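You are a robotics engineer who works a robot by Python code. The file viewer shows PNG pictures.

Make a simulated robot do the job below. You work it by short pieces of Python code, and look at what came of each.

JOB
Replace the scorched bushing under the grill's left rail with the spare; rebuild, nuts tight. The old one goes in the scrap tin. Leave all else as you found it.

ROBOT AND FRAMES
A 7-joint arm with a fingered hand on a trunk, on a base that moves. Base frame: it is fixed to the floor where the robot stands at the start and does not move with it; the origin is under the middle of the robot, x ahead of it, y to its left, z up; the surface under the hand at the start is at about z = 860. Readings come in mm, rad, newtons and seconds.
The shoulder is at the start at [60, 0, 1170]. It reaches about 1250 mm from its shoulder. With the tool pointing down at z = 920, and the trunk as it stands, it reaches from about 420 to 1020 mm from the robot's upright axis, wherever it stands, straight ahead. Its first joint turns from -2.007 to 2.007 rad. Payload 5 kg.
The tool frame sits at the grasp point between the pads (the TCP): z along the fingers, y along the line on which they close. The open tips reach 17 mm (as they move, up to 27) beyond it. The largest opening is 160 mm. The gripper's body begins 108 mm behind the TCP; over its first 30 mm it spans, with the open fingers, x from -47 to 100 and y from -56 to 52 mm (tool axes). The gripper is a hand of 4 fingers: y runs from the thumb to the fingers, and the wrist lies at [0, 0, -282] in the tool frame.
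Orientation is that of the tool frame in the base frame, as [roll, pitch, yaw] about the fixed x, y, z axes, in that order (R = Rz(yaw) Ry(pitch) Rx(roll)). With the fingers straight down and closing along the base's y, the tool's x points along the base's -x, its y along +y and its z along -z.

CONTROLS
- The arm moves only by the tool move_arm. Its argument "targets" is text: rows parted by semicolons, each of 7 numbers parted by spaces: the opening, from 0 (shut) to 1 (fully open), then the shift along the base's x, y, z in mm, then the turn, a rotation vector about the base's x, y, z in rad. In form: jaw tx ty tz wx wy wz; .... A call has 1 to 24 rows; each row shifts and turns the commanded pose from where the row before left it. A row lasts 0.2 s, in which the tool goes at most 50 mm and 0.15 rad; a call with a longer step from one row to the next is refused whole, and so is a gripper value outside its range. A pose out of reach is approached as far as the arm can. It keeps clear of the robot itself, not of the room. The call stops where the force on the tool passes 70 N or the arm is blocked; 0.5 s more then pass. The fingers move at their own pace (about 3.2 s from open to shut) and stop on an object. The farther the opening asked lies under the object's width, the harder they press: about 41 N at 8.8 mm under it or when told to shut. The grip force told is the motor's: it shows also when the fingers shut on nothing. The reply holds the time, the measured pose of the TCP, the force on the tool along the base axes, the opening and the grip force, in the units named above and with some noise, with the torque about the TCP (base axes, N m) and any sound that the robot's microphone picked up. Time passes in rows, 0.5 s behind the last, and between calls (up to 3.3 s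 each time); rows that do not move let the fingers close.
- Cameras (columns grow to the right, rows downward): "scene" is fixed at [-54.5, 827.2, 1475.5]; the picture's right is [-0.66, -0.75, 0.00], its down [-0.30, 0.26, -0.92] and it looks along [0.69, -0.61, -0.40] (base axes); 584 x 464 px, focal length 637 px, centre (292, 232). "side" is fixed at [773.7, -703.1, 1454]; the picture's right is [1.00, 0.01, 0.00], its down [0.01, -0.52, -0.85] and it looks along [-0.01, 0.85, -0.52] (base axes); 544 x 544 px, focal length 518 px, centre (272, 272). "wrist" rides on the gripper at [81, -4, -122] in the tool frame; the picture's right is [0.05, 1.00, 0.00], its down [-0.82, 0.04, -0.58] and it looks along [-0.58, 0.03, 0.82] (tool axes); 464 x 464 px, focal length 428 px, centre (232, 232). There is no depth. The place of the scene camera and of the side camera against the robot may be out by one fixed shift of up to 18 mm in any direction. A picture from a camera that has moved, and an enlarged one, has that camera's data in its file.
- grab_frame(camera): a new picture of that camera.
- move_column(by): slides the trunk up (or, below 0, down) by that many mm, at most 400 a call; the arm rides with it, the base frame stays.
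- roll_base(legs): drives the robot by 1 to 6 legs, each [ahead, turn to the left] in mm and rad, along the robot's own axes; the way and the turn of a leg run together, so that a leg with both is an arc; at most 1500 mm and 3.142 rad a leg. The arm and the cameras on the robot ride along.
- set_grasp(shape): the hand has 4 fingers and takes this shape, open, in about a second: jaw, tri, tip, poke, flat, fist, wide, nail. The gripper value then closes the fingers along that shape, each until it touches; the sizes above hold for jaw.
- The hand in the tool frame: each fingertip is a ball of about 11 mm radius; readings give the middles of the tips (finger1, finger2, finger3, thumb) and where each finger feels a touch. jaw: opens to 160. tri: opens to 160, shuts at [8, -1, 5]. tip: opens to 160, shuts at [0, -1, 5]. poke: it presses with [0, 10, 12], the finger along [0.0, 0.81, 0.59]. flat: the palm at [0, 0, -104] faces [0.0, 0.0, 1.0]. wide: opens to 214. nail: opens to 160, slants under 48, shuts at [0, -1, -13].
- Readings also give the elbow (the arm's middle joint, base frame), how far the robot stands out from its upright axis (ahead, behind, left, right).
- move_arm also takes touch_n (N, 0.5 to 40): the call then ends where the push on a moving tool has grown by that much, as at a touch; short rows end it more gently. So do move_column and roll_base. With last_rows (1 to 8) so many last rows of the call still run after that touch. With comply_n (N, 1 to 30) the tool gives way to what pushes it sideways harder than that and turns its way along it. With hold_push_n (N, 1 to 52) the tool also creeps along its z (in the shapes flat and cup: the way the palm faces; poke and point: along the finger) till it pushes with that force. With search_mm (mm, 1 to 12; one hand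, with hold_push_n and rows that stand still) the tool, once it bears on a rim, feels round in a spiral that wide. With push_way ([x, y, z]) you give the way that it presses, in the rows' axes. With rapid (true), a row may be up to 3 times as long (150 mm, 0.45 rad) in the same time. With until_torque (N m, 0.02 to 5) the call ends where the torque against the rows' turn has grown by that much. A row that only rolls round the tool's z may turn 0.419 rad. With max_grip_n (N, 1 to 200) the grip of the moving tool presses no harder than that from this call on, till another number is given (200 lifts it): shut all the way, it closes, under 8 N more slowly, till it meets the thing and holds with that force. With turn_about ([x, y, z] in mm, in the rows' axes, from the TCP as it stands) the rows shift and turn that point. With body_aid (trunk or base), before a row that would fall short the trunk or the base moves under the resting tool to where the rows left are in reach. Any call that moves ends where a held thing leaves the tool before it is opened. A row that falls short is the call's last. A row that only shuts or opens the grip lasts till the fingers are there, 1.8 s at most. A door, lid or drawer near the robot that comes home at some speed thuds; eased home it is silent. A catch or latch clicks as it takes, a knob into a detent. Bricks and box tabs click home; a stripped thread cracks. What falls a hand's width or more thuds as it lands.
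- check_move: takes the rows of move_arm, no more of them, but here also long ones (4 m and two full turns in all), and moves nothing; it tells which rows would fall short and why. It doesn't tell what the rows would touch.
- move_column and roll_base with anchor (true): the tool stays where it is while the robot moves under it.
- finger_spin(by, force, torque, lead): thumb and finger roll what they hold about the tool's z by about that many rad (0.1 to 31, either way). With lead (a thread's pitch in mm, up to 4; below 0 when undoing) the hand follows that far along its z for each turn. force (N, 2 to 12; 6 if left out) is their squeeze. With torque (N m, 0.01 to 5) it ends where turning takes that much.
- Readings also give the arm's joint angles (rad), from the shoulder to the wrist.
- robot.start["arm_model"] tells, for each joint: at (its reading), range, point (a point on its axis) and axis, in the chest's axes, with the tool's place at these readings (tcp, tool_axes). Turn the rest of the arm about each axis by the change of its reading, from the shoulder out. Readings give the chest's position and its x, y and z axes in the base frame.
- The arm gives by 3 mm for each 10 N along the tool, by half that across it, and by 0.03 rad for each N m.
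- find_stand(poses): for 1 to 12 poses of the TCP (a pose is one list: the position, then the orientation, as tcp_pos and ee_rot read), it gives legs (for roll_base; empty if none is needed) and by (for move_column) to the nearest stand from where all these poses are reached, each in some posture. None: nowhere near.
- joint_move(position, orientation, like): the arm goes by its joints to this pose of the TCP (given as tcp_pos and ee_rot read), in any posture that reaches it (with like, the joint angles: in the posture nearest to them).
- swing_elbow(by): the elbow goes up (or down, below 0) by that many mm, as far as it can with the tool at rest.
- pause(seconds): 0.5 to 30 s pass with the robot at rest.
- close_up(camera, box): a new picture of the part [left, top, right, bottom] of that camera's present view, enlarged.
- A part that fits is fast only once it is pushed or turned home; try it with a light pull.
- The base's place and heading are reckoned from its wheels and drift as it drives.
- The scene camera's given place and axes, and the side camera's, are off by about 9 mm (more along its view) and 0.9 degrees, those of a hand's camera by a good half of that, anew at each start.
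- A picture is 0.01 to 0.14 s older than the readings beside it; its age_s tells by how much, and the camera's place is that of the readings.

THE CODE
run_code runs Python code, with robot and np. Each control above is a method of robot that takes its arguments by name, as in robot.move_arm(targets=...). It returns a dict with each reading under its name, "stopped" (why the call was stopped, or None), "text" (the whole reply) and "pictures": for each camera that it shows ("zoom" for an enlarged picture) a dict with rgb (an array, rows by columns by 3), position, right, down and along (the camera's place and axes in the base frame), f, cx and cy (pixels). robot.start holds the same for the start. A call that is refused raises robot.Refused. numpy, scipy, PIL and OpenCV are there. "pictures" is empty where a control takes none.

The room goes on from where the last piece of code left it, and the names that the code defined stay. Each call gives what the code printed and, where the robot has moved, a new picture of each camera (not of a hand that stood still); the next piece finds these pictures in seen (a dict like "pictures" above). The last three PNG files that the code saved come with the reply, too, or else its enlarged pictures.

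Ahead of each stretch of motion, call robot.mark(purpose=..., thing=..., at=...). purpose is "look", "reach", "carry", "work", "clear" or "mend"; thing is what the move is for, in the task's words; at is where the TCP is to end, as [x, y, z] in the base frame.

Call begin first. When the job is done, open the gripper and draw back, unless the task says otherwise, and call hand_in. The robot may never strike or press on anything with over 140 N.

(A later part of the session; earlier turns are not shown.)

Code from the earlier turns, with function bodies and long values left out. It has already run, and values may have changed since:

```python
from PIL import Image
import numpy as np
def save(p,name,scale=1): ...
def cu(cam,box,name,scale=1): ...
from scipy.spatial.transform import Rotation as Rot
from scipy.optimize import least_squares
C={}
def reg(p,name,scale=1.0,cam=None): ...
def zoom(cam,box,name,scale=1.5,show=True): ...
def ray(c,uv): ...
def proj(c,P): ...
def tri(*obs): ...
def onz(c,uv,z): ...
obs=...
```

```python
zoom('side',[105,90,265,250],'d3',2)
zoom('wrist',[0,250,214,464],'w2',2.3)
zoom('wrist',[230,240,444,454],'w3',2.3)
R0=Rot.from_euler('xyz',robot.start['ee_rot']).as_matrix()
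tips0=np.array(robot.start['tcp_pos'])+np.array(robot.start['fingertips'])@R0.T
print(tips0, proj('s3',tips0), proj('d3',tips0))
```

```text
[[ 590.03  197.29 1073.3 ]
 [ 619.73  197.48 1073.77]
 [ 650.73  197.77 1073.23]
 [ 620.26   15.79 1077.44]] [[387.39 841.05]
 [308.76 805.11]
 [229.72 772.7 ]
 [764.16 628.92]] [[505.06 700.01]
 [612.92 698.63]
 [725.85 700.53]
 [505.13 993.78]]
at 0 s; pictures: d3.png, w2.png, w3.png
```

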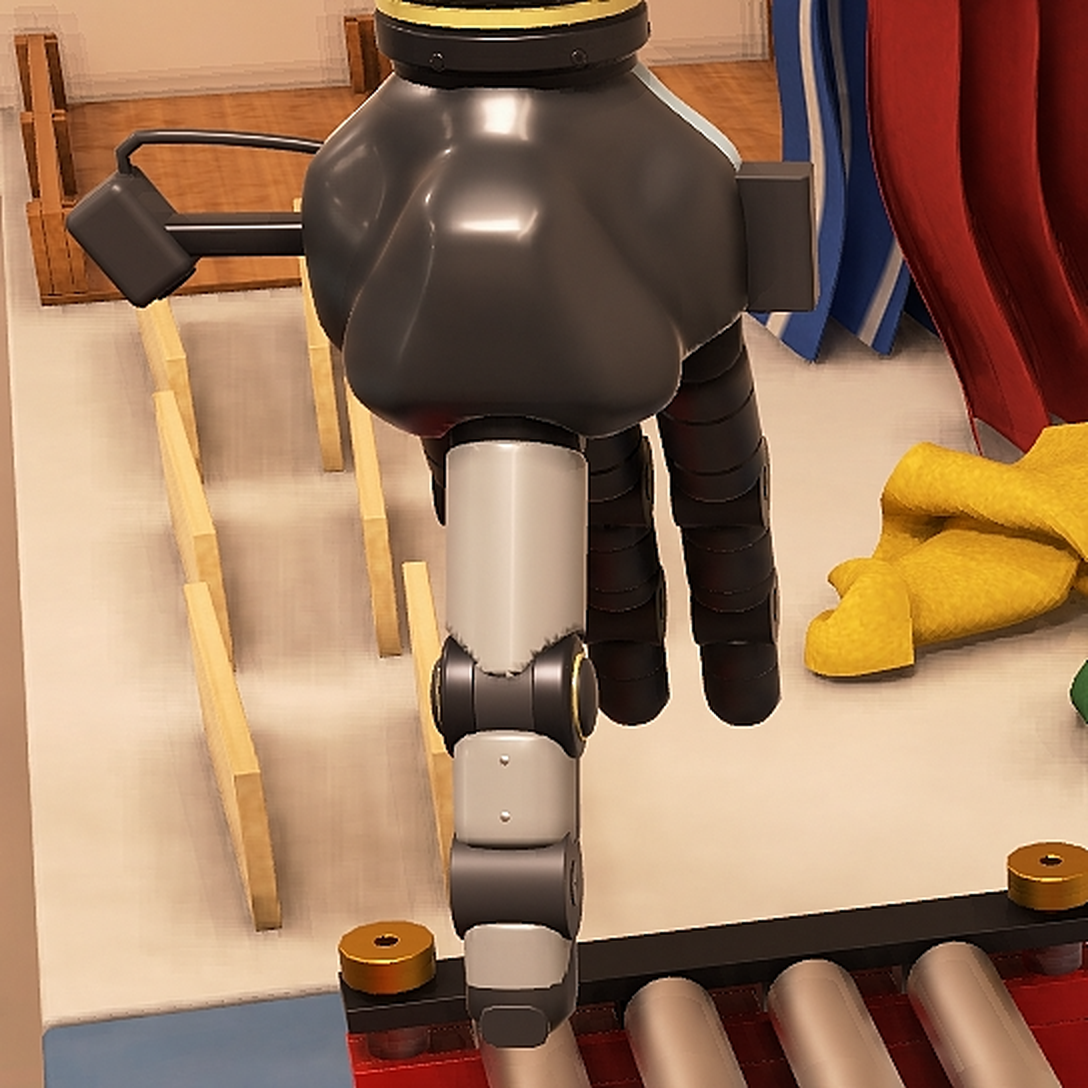

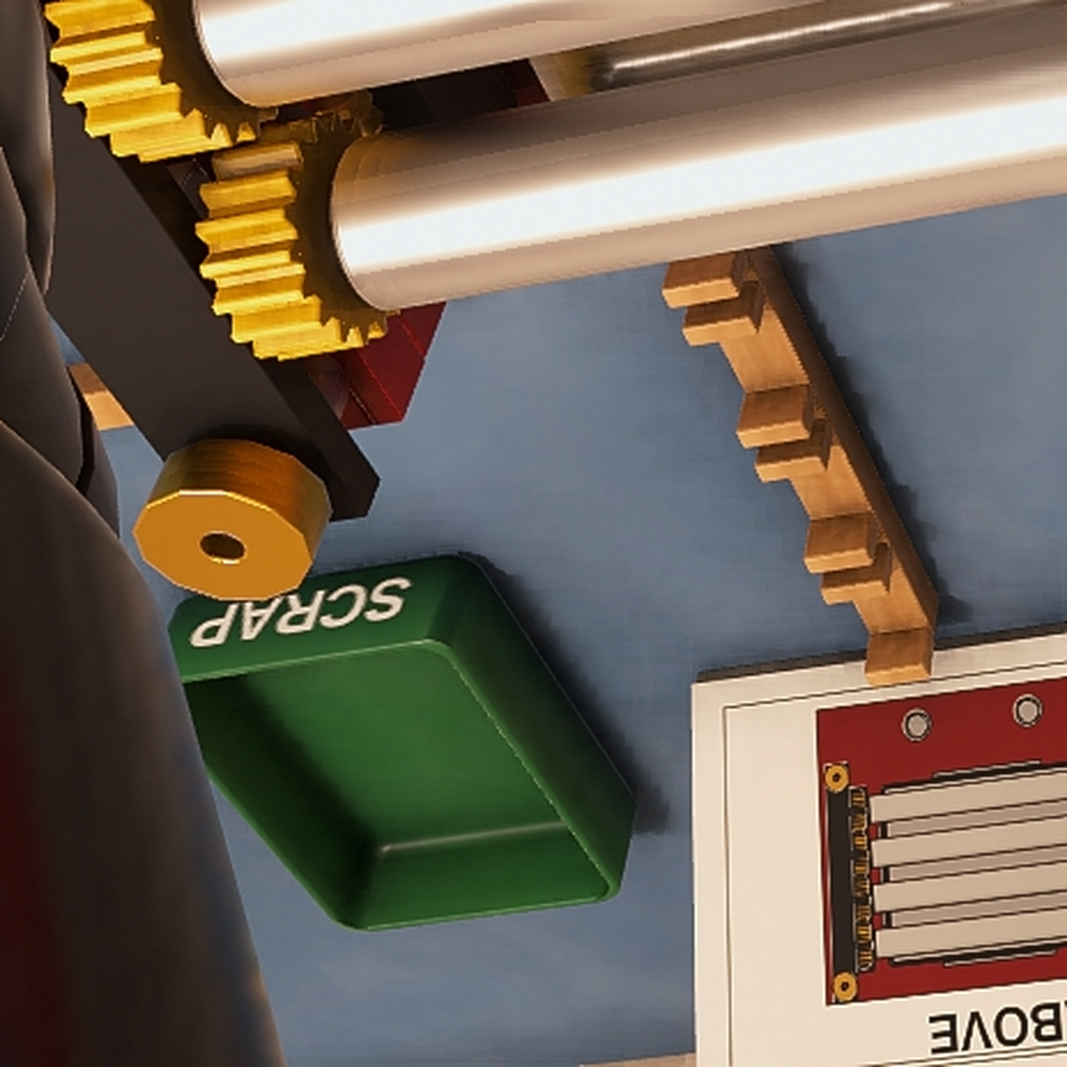

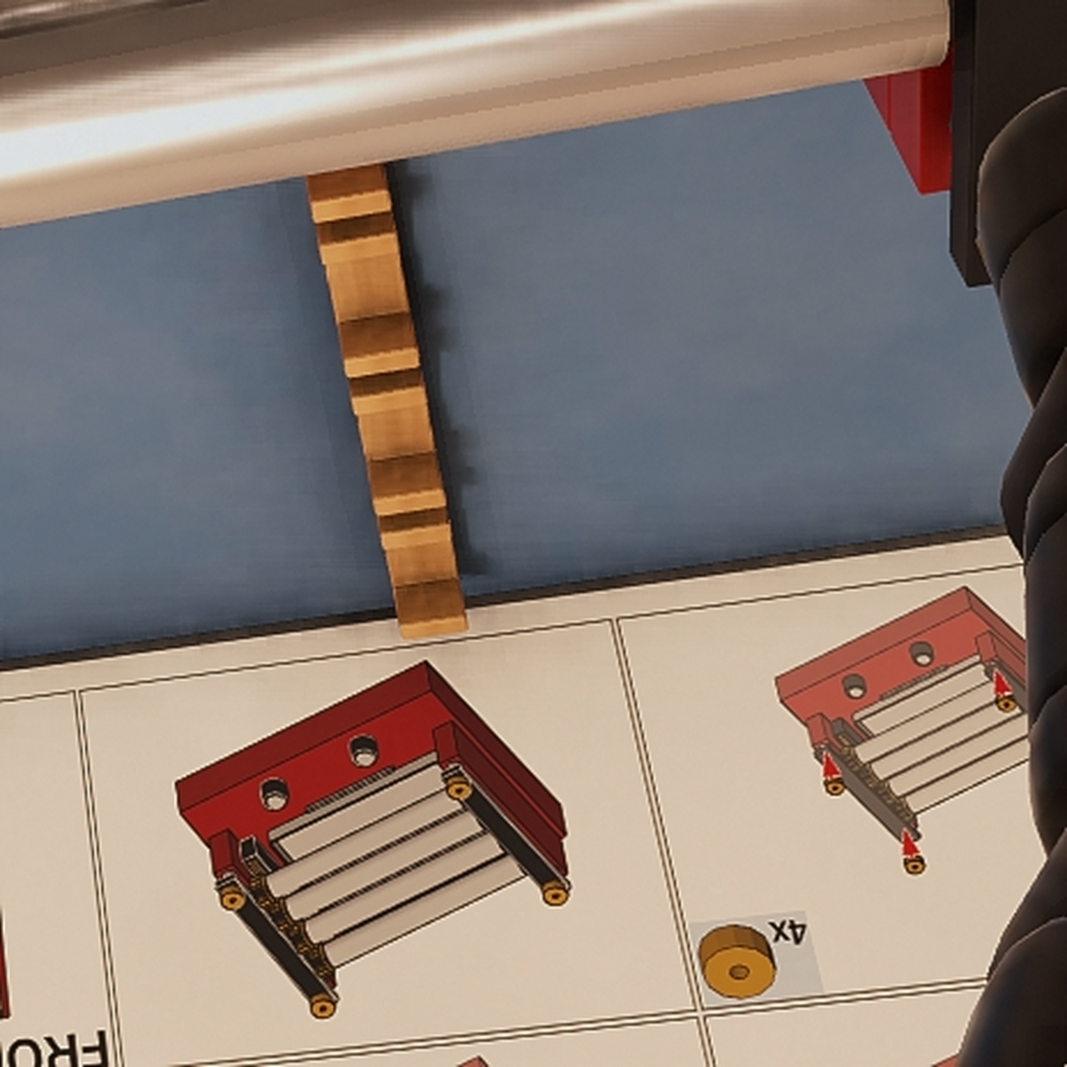

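```python
def toolR(r): return Rot.from_euler('xyz',r['ee_rot']).as_matrix()
for n in ('w1','w2','w3','wrist0'):
    C[n]['R']=R0; C[n]['t']=np.array(robot.start['tcp_pos'],float)
CAL={'scene':np.zeros(6),'side':np.zeros(6),'wrist':np.zeros(6)}
def cc(c,cal=None):
    if isinstance(c,str): c=C[c]
    cal=CAL if cal is None else cal
    x=cal[c['cam']]
    dt=x[:3];dr=x[3:]/1000
    if c['cam']=='wrist':
        dt=c['R']@dt;dr=c['R']@dr
    Q=Rot.from_rotvec(dr).as_matrix()
    d=dict(c);d['position']=c['position']+dt
    for k in('right','down','along'): d[k]=Q@c[k]
    return d
def P2(c,P): return proj(cc(c),P)
def T3(*obs): return tri(*[(cc(c),uv) for c,uv in obs])
def OZ(c,uv,z): return onz(cc(c),uv,z)
OBS={
'LF':[('s1',(612,429)),('d1',(139,198)),('d3',(386,941))],
'LB':[('s1',(110,278)),('d1',(645,137)),('s2',(530,551)),('d3',(1050,860))],
'RF':[('s1',(973,118)),('d1',(247,655)),('s3',(942,817))],
'RB':[('w2',(222,546)),('d1',(903,548)),('d2',(171,178))],
'knobH':[('s1',(836,517)),('d1',(67,480))],
'knobS':[('s1',(970,379)),('d1',(98,675))],
'pRF':[('s2',(490,331)),('d2',(698,294)),('w2',(836,778))],
'pRB':[('s2',(426,190)),('d2',(770,202)),('w2',(844,986))],
'pLF':[('s2',(340,411)),('d2',(611,196)),('w1',(448,798))],
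'pLB':[('s2',(272,265)),('d2',(676,106)),('w1',(455,883))],
'pS':[('s2',(460,383)),('d2',(657,282)),('w2',(916,724))],
'pH':[('s2',(401,416)),('d2',(623,243)),('w2',(1027,710))],
'qLF':[('s2',(45,512)),('w3',(459,790))],
'qRF':[('s2',(156,384)),('w3',(233,900)),('d2',(584,68))],
'qRB':[('s2',(78,325)),('w3',(321,1007))],
'rackR':[('s2',(520,397)),('d2',(599,281)),('w2',(898,676))],
'rackL':[('s2',(153,602)),('d2',(423,77)),('w3',(434,629))],
'guideR':[('s1',(826,399)),('w1',(196,103))],
'guideL':[('s1',(688,531)),('w1',(552,11)),('d1',(211,486))],
}
KNOWN=[('d3',(632,686),tips0[1],2),('d3',(741,686),tips0[2],2),('d3',(522,1001),tips0[3],2.5),
('s3',(397,850),tips0[0],2),('s3',(316,815),tips0[1],2),('s3',(241,780),tips0[2],2),('s3',(775,658),tips0[3],2.5)]
def nutmodel(g):
    cx,cy,z,yaw,L,W=g
    u=np.array([np.cos(yaw/1000),np.sin(yaw/1000),0]);v=np.array([-u[1],u[0],0]);c=np.array([cx,cy,z])
    return {'LF':c-u*L/2+v*W/2,'LB':c+u*L/2+v*W/2,'RF':c-u*L/2-v*W/2,'RB':c+u*L/2-v*W/2}
EXTRA=[]
def BA(verbose=True):
    global CAL,PT,G
    names=[k for k in OBS if k not in('LF','LB','RF','RB')]
    x0=np.concatenate([CAL['scene'],CAL['side'],CAL['wrist'],[682,89,992,275,200,298]]+[T3(*OBS[k])[0] for k in names])
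    def unpack(x):
        cal={'scene':x[:6],'side':x[6:12],'wrist':x[12:18]}
        pts=nutmodel(x[18:24])
        for i,k in enumerate(names): pts[k]=x[24+3*i:27+3*i]
        return cal,pts
    def res(x,lab=None):
        cal,pts=unpack(x);r=[];cache={}
        def g(c):
            if c not in cache: cache[c]=cc(c,cal)
            return cache[c]
        for k,o in OBS.items():
            for ob in o:
                c=g(ob[0]);dist=(pts[k]-c['position'])@c['along']
                e=(proj(c,pts[k])-ob[1])*dist/c['f']
                r+=list(e/(ob[2] if len(ob)>2 else 0.5))
                if lab is not None: lab.append((k,ob[0],e))
        for cn,uv,P,s in KNOWN:
            c=g(cn);dist=(P-c['position'])@c['along']
            e=(proj(c,P)-uv)*dist/c['f'];r+=list(e/s)
            if lab is not None: lab.append(('known',cn,e))
        for f in EXTRA: r+=list(np.atleast_1d(f(pts,cal)))
        r+=list(x[:3]/10)+list(x[3:6]/10)+list(x[6:9]/10)+list(x[9:12]/10)+list(x[12:15]/3.5)+list(x[15:18]/6)
        return np.array(r)
    s=least_squares(res,x0,loss='soft_l1')
    CAL,PT=unpack(s.x);G=s.x[18:24]
    cov=np.linalg.inv(s.jac.T@s.jac)
    print('cost',s.cost,'G',G,'sd',np.sqrt(np.diag(cov))[18:24]);print(CAL)
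    lab=[];res(s.x,lab)
    for k,c,e in lab:
        if np.linalg.norm(e)>(0.8 if verbose else 1.5): print('  ',k,c,e)
    if verbose:
        for k,v in PT.items(): print(k,v)
BA()
```

```text
cost 9.741791108973782 G [680.72  87.18 993.43 291.22 196.73 301.15] sd [1.3  1.69 1.22 4.91 1.47 2.36]
{'scene': array([  0.76,   6.87,  -9.17, -16.79,  -1.77,   1.8 ]), 'side': array([-7.24,  2.6 , -9.94,  5.17, -0.9 , -1.42]), 'wrist': array([-0.13, -1.  , -1.73,  3.75, -3.09, -6.43])}
   qRF d2 [ 0.21 -0.79]
   known d3 [0.64 0.8 ]
   known d3 [ 0.66 -5.09]
   known s3 [0.86 0.25]
   known s3 [-0.23  0.93]
   known s3 [-0.32 -2.71]
LF [543.26 203.18 993.43]
LB [731.71 259.66 993.43]
RF [629.73 -85.3  993.43]
RB [818.17 -28.81 993.43]
knobH [529.62 105.08 930.48]
knobS [564.34 -10.28 930.17]
pRF [1042.18   45.93  887.45]
pRB [1065.91   52.22  929.04]
pLF [1022.    117.06  887.42]
pLB [1045.36  123.55  929.5 ]
pS [1031.26   65.7   878.67]
pH [1023.26   93.97  878.51]
qLF [995.35 234.89 899.27]
qRF [1020.16  181.37  914.8 ]
qRB [1027.7   201.58  936.73]
rackR [1005.68   61.71  881.96]
rackL [956.49 224.78 882.44]
guideR [608.61  17.45 913.17]
guideL [575.45 128.58 913.29]
at 0 s; pictures: none, as the robot has not moved
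```

```python
zoom('scene',[285,285,365,349],'s4',2)
zoom('scene',[220,255,300,319],'s5',2)
zoom('side',[165,285,255,375],'d4',2)
```

```text
at 0 s; pictures: s4.png, s5.png, d4.png
```

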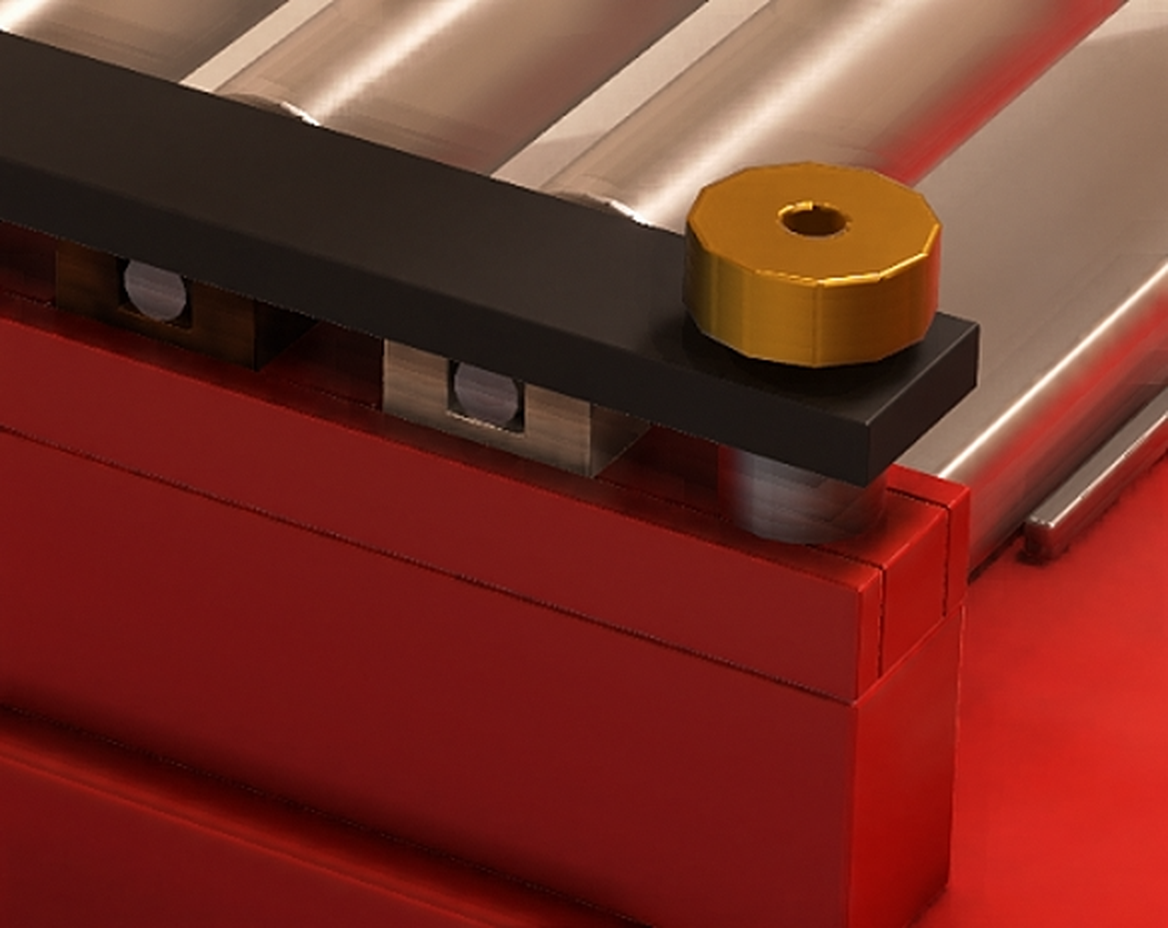

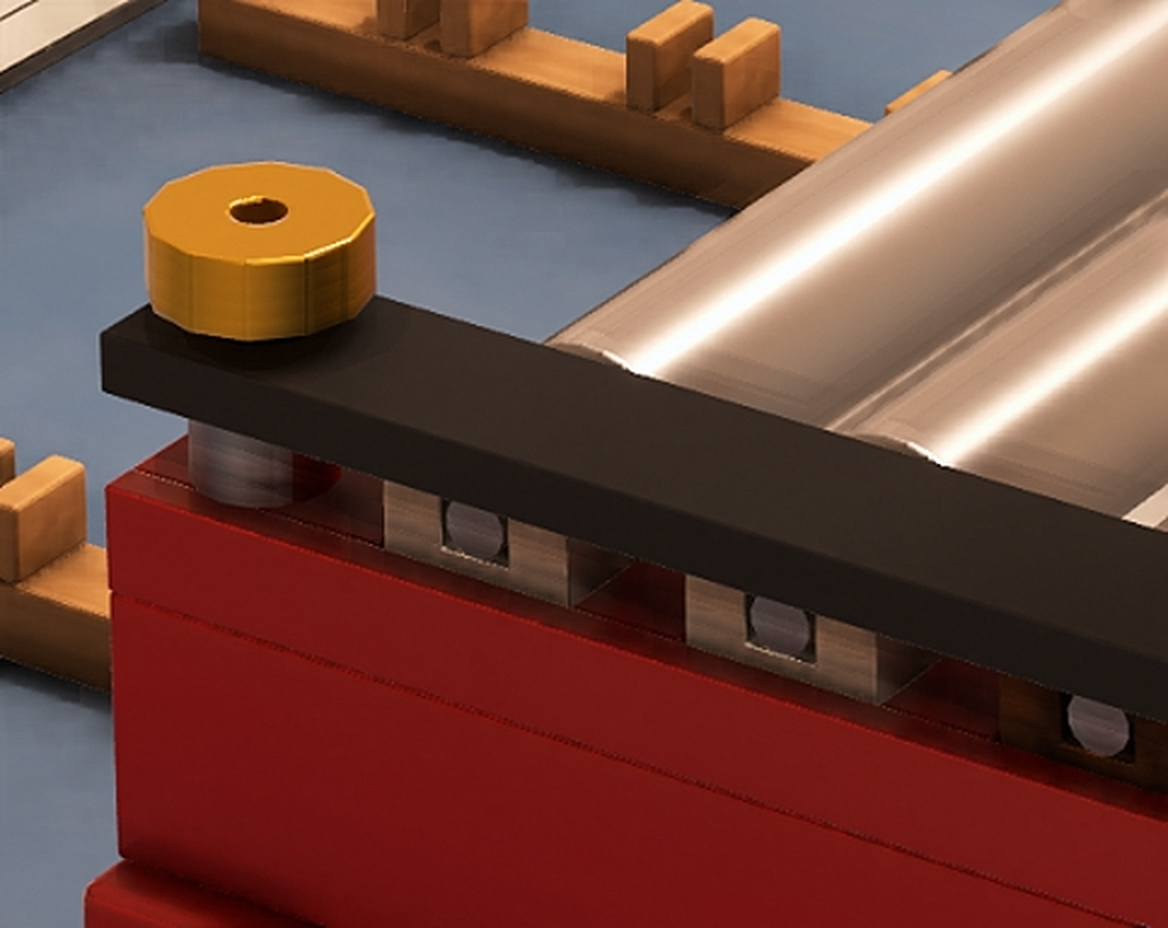

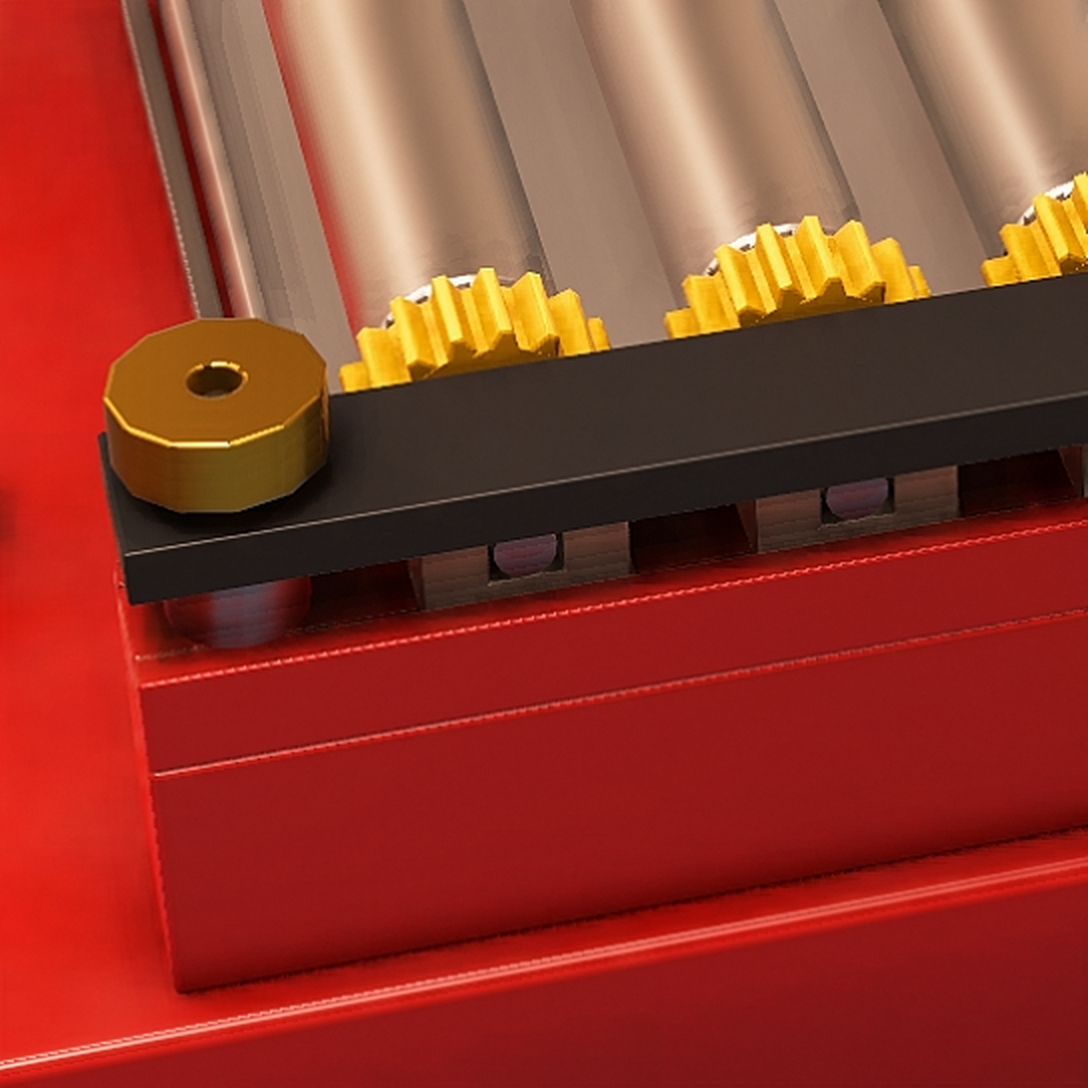

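```python
OBS['LF'].append(('s4',(814,219)));OBS['LB'].append(('s5',(258,210)));OBS['RF'].append(('d4',(217,379)))
BA(False)
def GF():
    yaw=G[3]/1000
    u=np.array([np.cos(yaw),np.sin(yaw),0]);v=np.array([-u[1],u[0],0]);c=np.array([G[0],G[1],0])
    return u,v,c
def toG(P):
    u,v,c=GF();d=np.asarray(P,float)-c
    return np.stack([d@u,d@v,d[...,2]],-1)
def frG(a,b,z):
    u,v,c=GF();return c+a*u+b*v+np.array([0,0,z])
def onv(c,uv,vv):
    u,v,c0=GF();o,d=ray(cc(c),uv)
    t=(vv-(o-c0)@v)/(d@v);return toG(o+t*d)
def ong(c,uv,z): return toG(OZ(c,uv,z))
zt=G[2];W2=G[5]/2
print('nut rim',[ong('s4',p,zt) for p in [(686,215),(941,225),(814,281),(815,162)]])
print('nut hole',[ong('s4',p,zt) for p in [(778,219),(852,219)]])
for z in (zt-9,zt-10,zt-11,zt-12):
    print(z,'rail',[ong('s4',p,z) for p in [(868,423),(979,324)]],ong('s5',(100,334),z),ong('d4',(124,556),z),ong('d4',(99,436),z), 'nutbot',ong('s4',(814,367),z))
print('rail side',onv('s4',(868,423),W2+12),onv('s4',(868,486),W2+12))
print('wall',[onv('s4',p,W2+11) for p in [(861,588),(856,703)]],onv('s1',(623,682),W2+11))
for vv in (6,7): print('bush',[onv('s4',p,W2+vv) for p in [(383,410),(590,475),(447,410),(524,433),(487,392),(156,289),(256,370)]],[onv('s5',p,W2+vv) for p in [(475,530),(781,625),(1099,725)]])
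print('bush side',ong('s4',(590,475),zt-32),ong('s4',(648,428),zt-32))
```

```text
cost 10.04529786717066 G [680.8   87.09 993.48 291.67 196.72 301.23] sd [1.29 1.67 1.21 4.82 1.46 2.33]
{'scene': array([  0.82,   6.88,  -9.84, -17.12,  -2.3 ,   1.68]), 'side': array([ -7.06,   2.37, -10.05,   5.42,  -1.17,  -1.14]), 'wrist': array([-0.07, -0.93, -1.65,  4.08, -3.65, -6.2 ])}
   known d3 [ 0.62 -5.15]
   known s3 [-0.32 -2.67]
nut rim [array([-86.59, 156.82, 993.48]), array([-110.3 ,  143.93,  993.48]), array([-104.73,  162.09,  993.48]), array([-92.51, 138.84, 993.48])]
nut hole [array([-95.19, 152.24, 993.48]), array([-101.77,  147.94,  993.48])]
984.4765431912443 rail [array([-116.29,  171.18,  984.48]), array([-116.44,  146.2 ,  984.48])] [105.13 172.33 984.48] [-112.8  -170.56  984.48] [-112.78 -145.77  984.48] nutbot [-106.1   163.89  984.48]
983.4765431912443 rail [array([-115.52,  169.61,  983.48]), array([-115.67,  144.58,  983.48])] [106.36 170.77 983.48] [-112.73 -169.24  983.48] [-112.71 -144.4   983.48] nutbot [-105.3   162.3   983.48]
982.4765431912443 rail [array([-114.75,  168.04,  982.48]), array([-114.89,  142.95,  982.48])] [107.59 169.2  982.48] [-112.66 -167.91  982.48] [-112.64 -143.02  982.48] nutbot [-104.51  160.72  982.48]
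981.4765431912443 rail [array([-113.97,  166.47,  981.48]), array([-114.12,  141.33,  981.48])] [108.83 167.63 981.48] [-112.59 -166.59  981.48] [-112.57 -141.64  981.48] nutbot [-103.71  159.13  981.48]
rail side [-112.07  162.61  979.02] [-112.44  162.61  971.55]
wall [array([-111.71,  161.61,  958.44]), array([-111.79,  161.61,  944.34])] [-112.1   161.61  910.32]
bush [array([-50.11, 156.61, 958.27]), array([-76.07, 156.61, 958.37]), array([-58.13, 156.61, 960.78]), array([-67.78, 156.61, 960.96]), array([-63.04, 156.61, 964.56]), array([-20.78, 156.61, 964.41]), array([-33.86, 156.61, 958.22])] [array([ 63.7 , 156.61, 964.08]), array([ 21.4 , 156.61, 964.26]), array([-20.86, 156.61, 964.28])]
bush [array([-50.68, 157.61, 958.93]), array([-76.6 , 157.61, 959.03]), array([-58.69, 157.61, 961.44]), array([-68.32, 157.61, 961.61]), array([-63.59, 157.61, 965.21]), array([-21.39, 157.61, 965.06]), array([-34.45, 157.61, 958.88])] [array([ 62.98, 157.61, 964.73]), array([ 20.74, 157.61, 964.91]), array([-21.47, 157.61, 964.93])]
bush side [-78.6  161.33 961.48] [-78.96 149.11 961.48]
at 0 s; pictures: none, as the robot has not moved
```

```python
zoom('scene',[360,225,430,281],'s6',2)
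zoom('wrist',[0,215,110,325],'w4',2.3)
zoom('wrist',[354,90,464,200],'w5',2.3)
```

```text
at 0 s; pictures: s6.png, w4.png, w5.png
```

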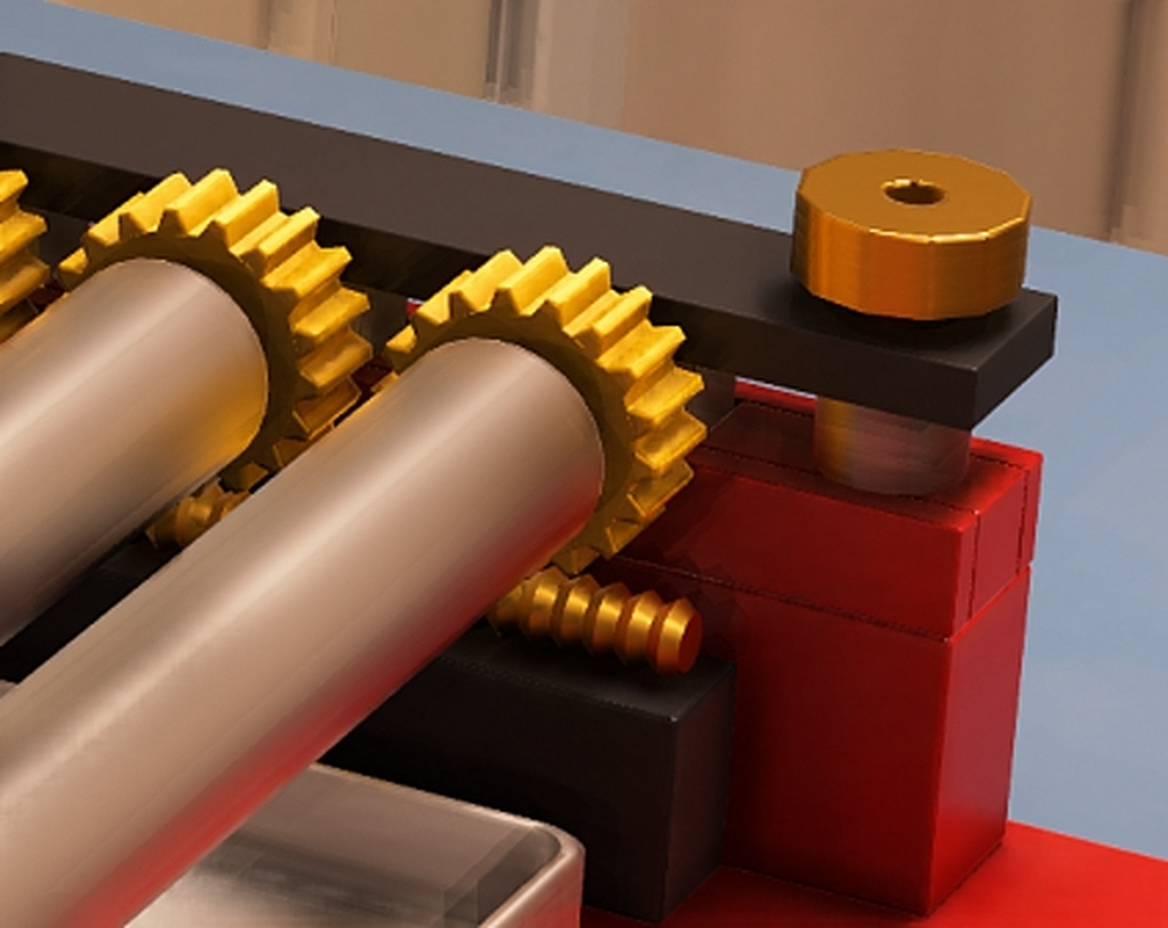

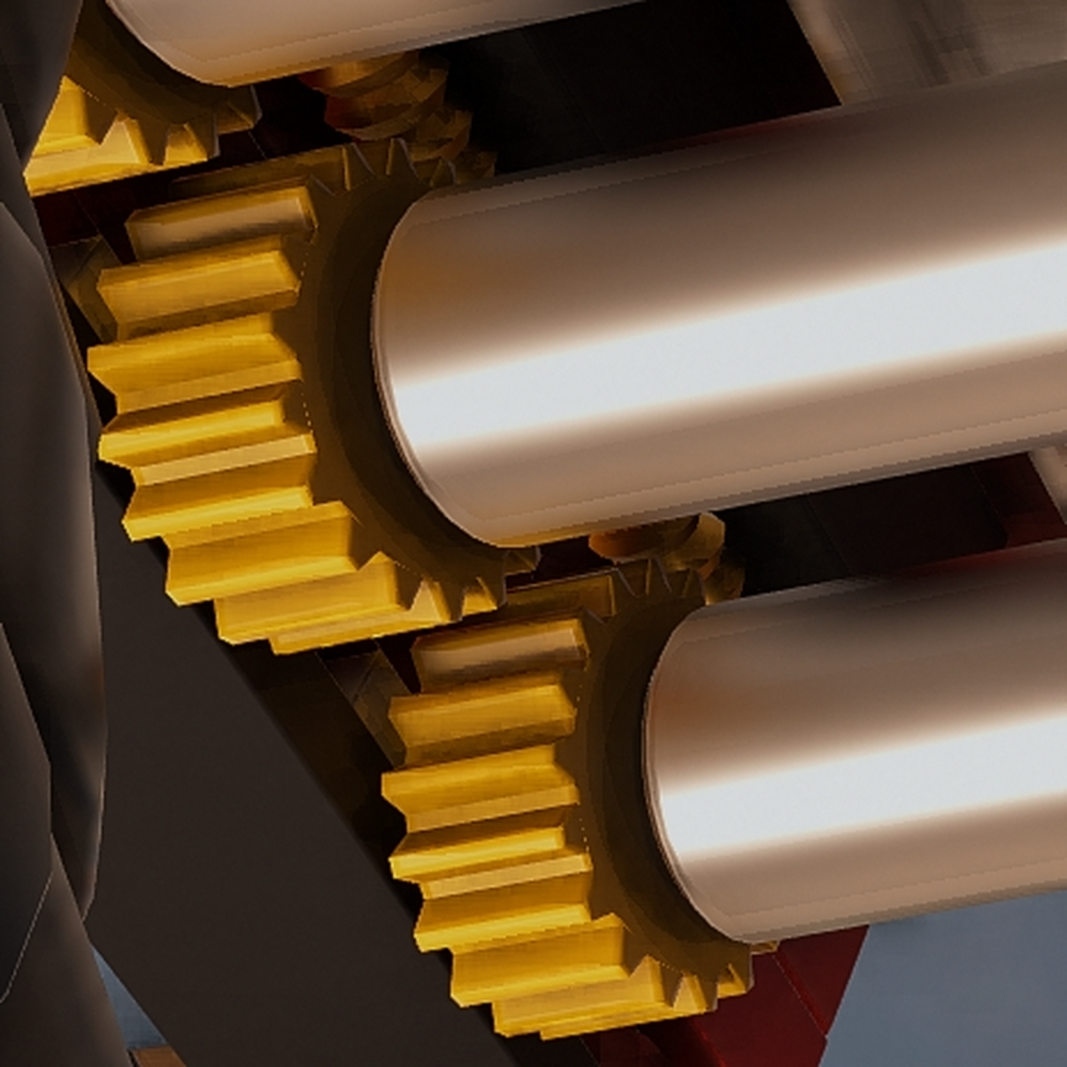

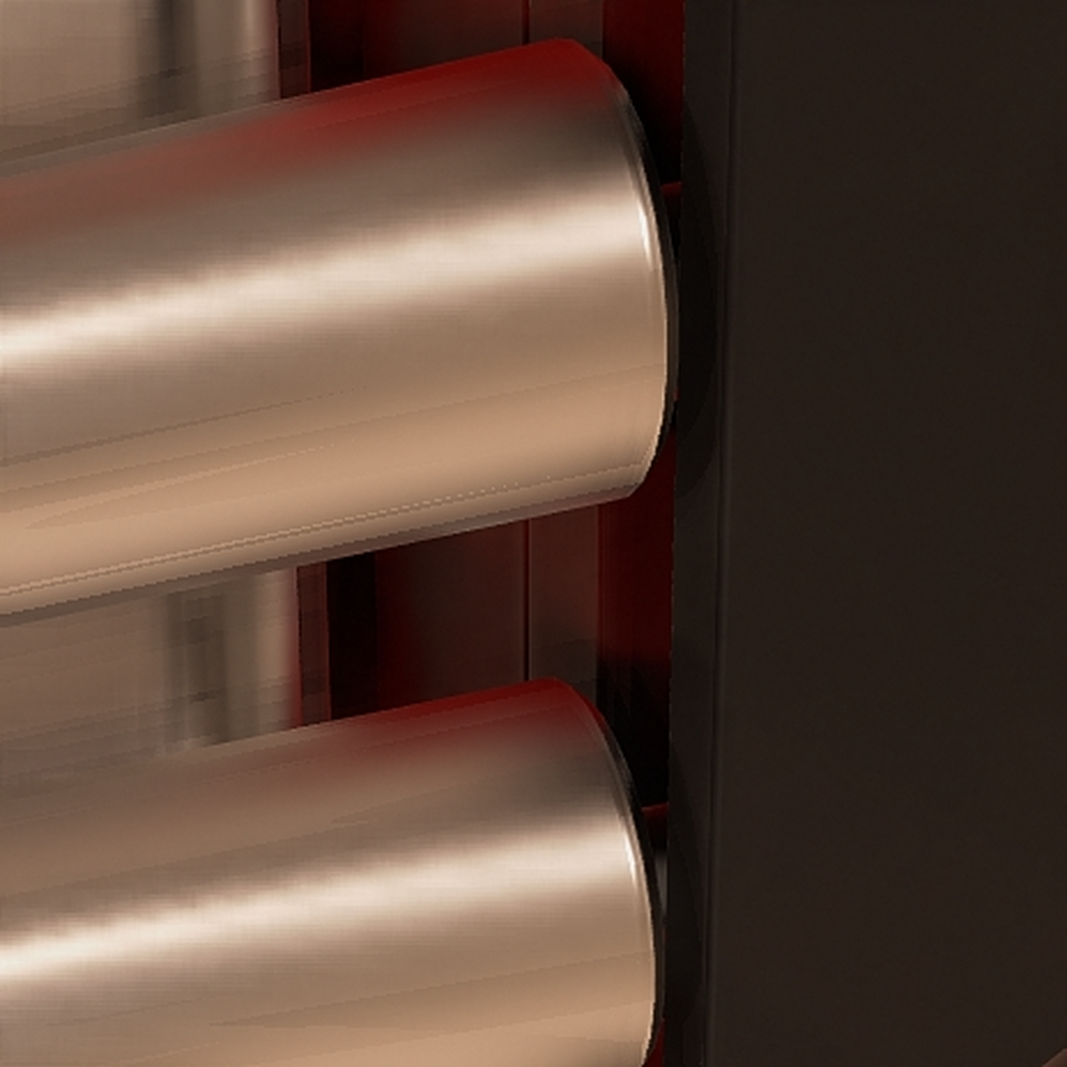

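```python
OBS['RF'].append(('s6',(915,191)))
def onu(c,uv,uu):
    u,v,c0=GF();o,d=ray(cc(c),uv)
    t=(uu-(o-c0)@u)/(d@u);return toG(o+t*d)
print('gear1 teeth',[ong('s6',p,984.3) for p in [(505,290),(551,247),(457,291),(506,251)]])
print('gear1 side',[ong('d4',p,984.3) for p in [(486,269),(503,334),(440,277),(457,342)]])
print('rail R inner top',[ong('s6',p,979.3) for p in [(977,370),(1057,297),(0,140),(0,52)]])
print('gear3 wrist',[ong('w4',p,984) for p in [(102,455),(295,432),(125,518),(305,490)]])
print('rail wrist',[ong('w4',p,979.3) for p in [(225,655),(490,1020),(90,945)]])
print('roller end L',ong('w5',(675,300),977),ong('w5',(728,300),979.3),ong('w5',(678,300),971.5))
print('worm',onv('s6',(683,636),-129),onv('s6',(683,598),-129))
print('roller sil',[ong('w1',p,964.5) for p in [(450,282),(470,365),(450,127),(470,218),(470,410),(470,480)]])
# table height
for z in (858,860,862): print(z,ong('d2',(715,410),z),ong('s2',(598,380),z), ong('s2',(131,690),z),ong('d2',(434,122),z))
zT=860
print('spare',[OZ('d2',p,zT) for p in [(294,511),(361,523),(368,497)]],[OZ('d2',p,zT+27) for p in [(298,458),(304,435),(375,447),(369,471)]])
print('sticks',[ong('d2',p,zT+10) for p in [(68,626),(99,620),(178,888),(212,880),(436,550),(466,544),(588,791),(621,783)]])
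print('tin',[OZ('d2',p,zT+25) for p in [(636,448),(900,396),(1040,530),(745,603)]])
print('rack R',[ong('d2',p,zT+22) for p in [(288,333),(316,327),(394,314),(423,309),(497,295),(525,290),(599,281)]])
print('rack L',[ong('d2',p,zT+22) for p in [(79,128),(150,118),(175,113),(243,102),(267,98),(334,89),(358,85),(423,77)]])
```

```text
gear1 teeth [array([ -62.72, -117.71,  984.3 ]), array([ -62.06, -132.24,  984.3 ]), array([ -58.22, -114.4 ,  984.3 ]), array([ -58.17, -128.26,  984.3 ])]
gear1 side [array([ -61.18, -123.48,  984.3 ]), array([ -61.56, -138.06,  984.3 ]), array([ -67.1 , -123.62,  984.3 ]), array([ -67.38, -138.17,  984.3 ])]
rail R inner top [array([-112.79, -137.22,  979.3 ]), array([-112.74, -162.16,  979.3 ]), array([  10.84, -136.75,  979.3 ]), array([  23.31, -161.89,  979.3 ])]
Traceback (most recent call last):
  File "code11", line 9, in <module>
    print('gear3 wrist',[ong('w4',p,984) for p in [(102,455),(295,432),(125,518),(305,490)]])
                         ~~~^^^^^^^^^^^^
  File "code9", line 16, in ong
    def ong(c,uv,z): return toG(OZ(c,uv,z))
                                ~~^^^^^^^^
  File "code7", line 19, in OZ
    def OZ(c,uv,z): return onz(cc(c),uv,z)
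                               ~~^^^
  File "code7", line 12, in cc
    dt=c['R']@dt;dr=c['R']@dr
       ~^^^^^
KeyError: 'R'
at 0 s; pictures: none, as the robot has not moved
```

```python
LAST=robot.start
_reg=reg
def reg(p,name,scale=1.0,cam=None):
    c=_reg(p,name,scale,cam)
    if cam=='wrist':
        # tool pose from the camera's own nominal pose
        Mc=np.stack([c['right'],c['down'],c['along']],1)
        c['R']=Mc@MC0.T@R0
        c['t']=c['position']-c['R']@CT0
    return c
w0=C['wrist0'];MC0=np.stack([w0['right'],w0['down'],w0['along']],1);CT0=R0.T@(w0['position']-np.array(robot.start['tcp_pos']))
print(CT0)
for n in('w4','w5'): C[n]['R']=R0;C[n]['t']=np.array(robot.start['tcp_pos'],float)
print('gear3 wrist',[ong('w4',p,984) for p in [(102,455),(295,432),(125,518),(305,490)]])
print('rail wrist',[ong('w4',p,979.3) for p in [(225,655),(490,1020),(90,945)]])
print('roller end L',ong('w5',(675,300),977),ong('w5',(728,300),979.3),ong('w5',(678,300),971.5))
print('worm',onv('s6',(683,636),-129),onv('s6',(683,598),-129))
print('roller sil',[ong('w1',p,964.5) for p in [(450,120),(470,215),(470,266),(470,361),(470,405),(470,480)]])
for z in (858,860,862): print(z,ong('d2',(715,410),z),ong('s2',(598,380),z), ong('s2',(131,690),z),ong('d2',(434,122),z))
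zT=860
print('spare',[OZ('d2',p,zT) for p in [(294,511),(361,523),(368,497)]],[OZ('d2',p,zT+27) for p in [(298,458),(304,435),(375,447),(369,471)]])
print('sticks',[ong('d2',p,zT+10) for p in [(68,626),(99,620),(178,888),(212,880),(436,550),(466,544),(588,791),(621,783)]])
print('tin',[OZ('d2',p,zT+25) for p in [(636,448),(900,396),(1040,530),(745,603)]])
print('rack R',[ong('d2',p,zT+22) for p in [(288,333),(316,327),(394,314),(423,309),(497,295),(525,290),(599,281)]])
print('rack L',[ong('d2',p,zT+22) for p in [(79,128),(150,118),(175,113),(243,102),(267,98),(334,89),(358,85),(423,77)]])
```

```text
[  81.52   -5.15 -121.91]
gear3 wrist [array([  10.42, -133.04,  984.  ]), array([  11.61, -119.02,  984.  ]), array([  15.91, -134.46,  984.  ]), array([  16.47, -120.93,  984.  ])]
rail wrist [array([  32.57, -138.19,  979.3 ]), array([  72.12, -137.42,  979.3 ]), array([  57.45, -163.7 ,  979.3 ])]
roller end L [-23.6  135.71 977.  ] [-24.01 137.77 979.3 ] [-20.94 137.83 971.5 ]
worm [ -83.41 -129.    941.35] [ -83.01 -129.    946.12]
roller sil [array([-76.99,  36.26, 964.5 ]), array([-50.57,  35.55, 964.5 ]), array([-35.64,  32.04, 964.5 ]), array([ -4.71,  24.78, 964.5 ]), array([ 11.19,  21.04, 964.5 ]), array([ 41.02,  14.03, 964.5 ])]
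858 [ 325.4  -180.28  858.  ] [ 323.3  -185.46  858.  ] [306.72  60.4  858.  ] [310.07  48.79 858.  ]
860 [ 323.79 -182.33  860.  ] [ 320.62 -181.8   860.  ] [304.1   63.25 860.  ] [308.52  45.96 860.  ]
862 [ 322.19 -184.37  862.  ] [ 317.95 -178.14  862.  ] [301.48  66.1  862.  ] [306.97  43.14 862.  ]
spare [array([868.64, -55.69, 860.  ]), array([893.2 , -61.99, 860.  ]), array([897.65, -47.54, 860.  ])] [array([868.23, -56.65, 887.  ]), array([871.79, -43.55, 887.  ]), array([897.68, -50.1 , 887.  ]), array([893.74, -63.58, 887.  ])]
sticks [array([  35.6, -233.7,  870. ]), array([  46.91, -233.95,  870.  ]), array([  34.99, -348.78,  870.  ]), array([  46.1 , -348.87,  870.  ]), array([ 175.8 , -234.46,  870.  ]), array([ 187.7 , -234.62,  870.  ]), array([ 174.75, -349.71,  870.  ]), array([ 186.61, -349.72,  870.  ])]
tin [array([996.13, -47.18, 885.  ]), array([1105.34,  -15.4 ,  885.  ]), array([1131.  ,  -90.14,  885.  ]), array([1015.31, -127.9 ,  885.  ])]
rack R [array([ 165.97, -114.41,  882.  ]), array([ 178.39, -113.87,  882.  ]), array([ 212.43, -114.64,  882.  ]), array([ 225.27, -114.83,  882.  ]), array([ 258.81, -114.54,  882.  ]), array([ 271.56, -114.62,  882.  ]), array([ 304.2 , -117.48,  882.  ])]
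rack L [array([131.37,  55.43, 882.  ]), array([165.77,  54.54, 882.  ]), array([178.44,  55.45, 882.  ]), array([212.53,  55.78, 882.  ]), array([224.72,  56.  , 882.  ]), array([258.38,  54.78, 882.  ]), array([270.82,  55.  , 882.  ]), array([303.79,  53.18, 882.  ])]
at 0 s; pictures: none, as the robot has not moved
```

```python
LOG=[]
def Rdown(yaw):  # tool down, tool y along (-sin,cos) of yaw
    return Rot.from_euler('z',yaw).as_matrix()@np.diag([-1.,1.,-1.])
CMD={'p':np.array([620.,107.3,1081.]),'R':np.diag([-1.,1.,-1.]),'j':1.0}
def show(r,extra=''):
    R=toolR(r);p=np.array(r['tcp_pos'])
    e=Rot.from_matrix(R@CMD['R'].T).as_rotvec()
    print(f"t={r['time']} stop={r['stopped']} tcp={p} G={toG(p)} cmd-err={p-CMD['p']} roterr(mrad)={e*1000} F={r['contact_force']} M={r['moment']} gap={r['finger_gap']} grip={r['finger_force']}",extra)
def after(r,resync=False):
    global LAST
    LAST=r;LOG.append({k:v for k,v in r.items() if k!='pictures'})
    if resync:
        CMD['p']=np.array(r['tcp_pos'],float);CMD['R']=toolR(r)
    return r
def rows_text(poses):
    out=[];p=CMD['p'];R=CMD['R']
    for (q,S,j) in poses:
        w=Rot.from_matrix(S@R.T).as_rotvec();d=q-p
        out.append(f"{j:.4f} {d[0]:.3f} {d[1]:.3f} {d[2]:.3f} {w[0]:.5f} {w[1]:.5f} {w[2]:.5f}")
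        p,R=q,S
    return '; '.join(out)
def run(poses,quiet=False,**kw):
    assert len(poses)<=24,len(poses)
    r=robot.move_arm(targets=rows_text(poses),**kw)
    CMD['p'],CMD['R'],CMD['j']=poses[-1][0].copy(),poses[-1][1].copy(),poses[-1][2]
    if not quiet: show(r)
    after(r,resync=r['stopped'] is not None or 'hold_push_n' in kw or 'comply_n' in kw)
    return r
def path(wps,R=None,j=None,vmax=40,wmax=0.12,blend=25,n=None,rspan=(0,1),jspan=(0,0.0),hold=0,ease=True):
    """smooth rows from the commanded pose through the waypoints"""
    P=[CMD['p']]+[np.asarray(w,float) for w in wps]
    pts=[P[0]]
    for i in range(1,len(P)-1):
        a,b,c=P[i-1],P[i],P[i+1]
        la,lc=np.linalg.norm(a-b),np.linalg.norm(c-b)
        s=b+(a-b)/la*min(blend,la*0.5);e=b+(c-b)/lc*min(blend,lc*0.5)
        for t in np.linspace(0,1,12): pts.append((1-t)**2*s+2*t*(1-t)*b+t*t*e)
    pts.append(P[-1]);pts=np.array(pts)
    s=np.r_[0,np.cumsum(np.linalg.norm(np.diff(pts,axis=0),axis=1))];L=s[-1]
    R=CMD['R'] if R is None else R; j=CMD['j'] if j is None else j
    w=Rot.from_matrix(R@CMD['R'].T).as_rotvec()
    def gen(n):
        v=np.ones(n)
        if ease and n>=4: v[0]=.4;v[1]=.8;v[-1]=.3;v[-2]=.7
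        f=np.cumsum(v)/v.sum();out=[]
        for fi in f:
            q=np.array([np.interp(fi*L,s,pts[:,k]) for k in range(3)]) if L>0 else P[-1]
            a=np.clip((fi-rspan[0])/(rspan[1]-rspan[0]),0,1)
            b=1 if jspan[1]<=jspan[0] and fi>=jspan[0] else (0 if jspan[1]<=jspan[0] else np.clip((fi-jspan[0])/(jspan[1]-jspan[0]),0,1))
            out.append((q,Rot.from_rotvec(w*a).as_matrix()@CMD['R'],CMD['j']+(j-CMD['j'])*b))
        return out
    def ok(o):
        p,Rr=CMD['p'],CMD['R']
        for q,S,_ in o:
            if np.linalg.norm(q-p)>vmax or Rot.from_matrix(S@Rr.T).magnitude()>wmax: return False
            p,Rr=q,S
        return True
    if n is None:
        n=1
        while not ok(gen(n)): n+=1
    o=gen(n)
    return o+[o[-1]]*hold
def still(n,j=None): return [(CMD['p'].copy(),CMD['R'].copy(),CMD['j'] if j is None else j)]*n
Z=np.array([0,0,1.])
YAW=G[3]/1000
robot.mark(purpose='reach',thing="left rail's front nut",at=(PT['LF']-3*Z).tolist())
r=after(robot.set_grasp(shape='tip'));print(r['text'])
r=run(path([PT['LF']+50*Z],R=Rdown(YAW),j=48/160,n=11,hold=1))
print(r['text'])
```

```text
time: 0.9
tcp_pos: [620.0, 107.3, 1080.9]
ee_rot: [-3.139, -0.001, -3.142]
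contact_force: [-0.3, -0.4, 0.3]
moment: [0.02, 0.03, -0.02]
finger_gap: 160.3
finger_force: 0.1
shape: tip
fingertips: [[29.9, 124.6, -14.5], [0.3, 90.2, 6.9], [-30.3, 123.4, -13.2], [-0.4, -93.7, 4.3]]
joint angles: [-0.042, 0.314, 0.175, 1.976, -0.073, 0.857, -1.314]
elbow: [253.2, 18.4, 1632.3]
trunk travel left (down, up): [-525.0, 465.0]
robot x, y, heading: [-1.5, -2.4, -0.0]
stands out: [682.0, 310.0, 350.0, 350.0]
chest position: [1.3, -1.0, 1170.6]
chest axes: [[1.0, 0.0, -0.0001], [0.0, 1.0, -0.0001], [0.0001, 0.0001, 1.0]]
t=3.8 stop=None tcp=[ 544.7  202.9 1044.2] G=[ -97.05  150.05 1044.2 ] cmd-err=[ 1.41 -0.16  0.72] roterr(mrad)=[-5.35 -1.61  1.93] F=[-0.4, -0.1, 0.0] M=[0.03, 0.0, 0.03] gap=48.2 grip=0.1 
time: 3.8
tcp_pos: [544.7, 202.9, 1044.2]
ee_rot: [-3.136, 0.0, -2.848]
contact_force: [-0.4, -0.1, 0.0]
moment: [0.03, 0.0, 0.03]
finger_gap: 48.2
finger_force: 0.1
shape: tip
fingertips: [[29.7, 124.3, -14.6], [-0.6, 32.8, 5.9], [-29.7, 124.6, -14.3], [0.4, -37.0, 4.4]]
joint angles: [-0.157, 0.297, 0.278, 2.115, -0.127, 0.745, -1.347]
elbow: [242.6, 39.6, 1634.8]
joints allow a turn about the tool's z of: [5.585, -2.618]
trunk travel left (down, up): [-525.0, 465.0]
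robot x, y, heading: [-1.5, -2.4, -0.0]
stands out: [612.0, 310.0, 350.0, 350.0]
chest position: [1.3, -0.9, 1170.6]
chest axes: [[1.0, 0.0, -0.0001], [0.0, 1.0, -0.0002], [0.0001, 0.0002, 1.0]]
at 4 s; pictures: scene, wrist, side
```

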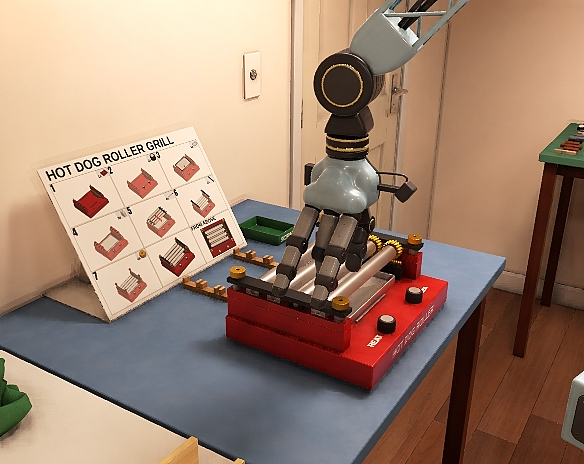

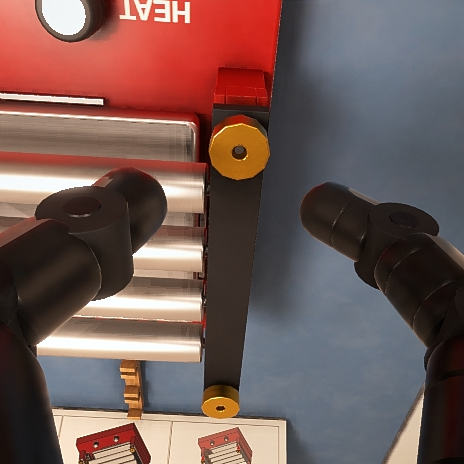

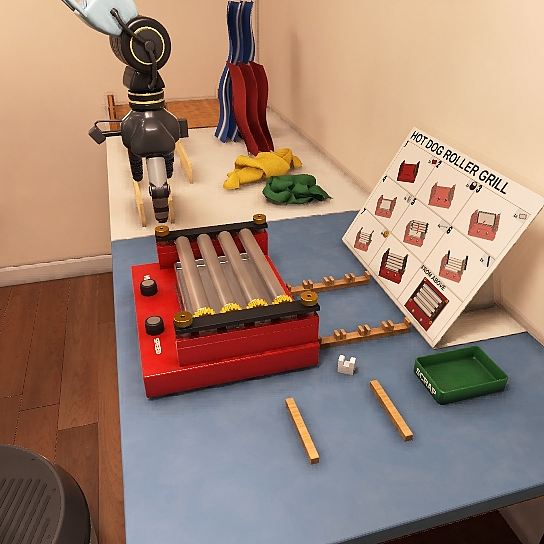

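```python
def tips(r=None):
    r=LAST if r is None else r
    return np.array(r['tcp_pos'])+np.array(r['fingertips'])@toolR(r).T
zoom('wrist',[100,60,380,340],'w6',2.3)
zoom('wrist',[110,300,290,464],'w7',2.3)
zoom('side',[115,165,205,255],'d5',2)
tipsA=tips()
print(tipsA,P2('w6',tipsA),P2('d5',tipsA),P2('w6',PT['LF']),P2('w7',PT['LB']))
print(C['w6']['t'],Rot.from_matrix(C['w6']['R']).as_euler('xyz'))
```

```text
[[ 480.28  313.36 1058.1 ]
 [ 535.79  234.44 1038.12]
 [ 537.05  330.84 1057.8 ]
 [ 555.03  167.34 1040.01]] [[2202.7   468.93]
 [ 873.77  593.09]
 [1796.54 1008.12]
 [ 130.29  554.22]] [[279.84 135.1 ]
 [526.16 430.5 ]
 [630.69 101.97]
 [563.81 596.31]] [534.49 353.13] [656.61 736.41]
[ 544.15  202.1  1044.19] [-3.13 -0.   -2.85]
at 4 s; pictures: w6.png, w7.png, d5.png
```

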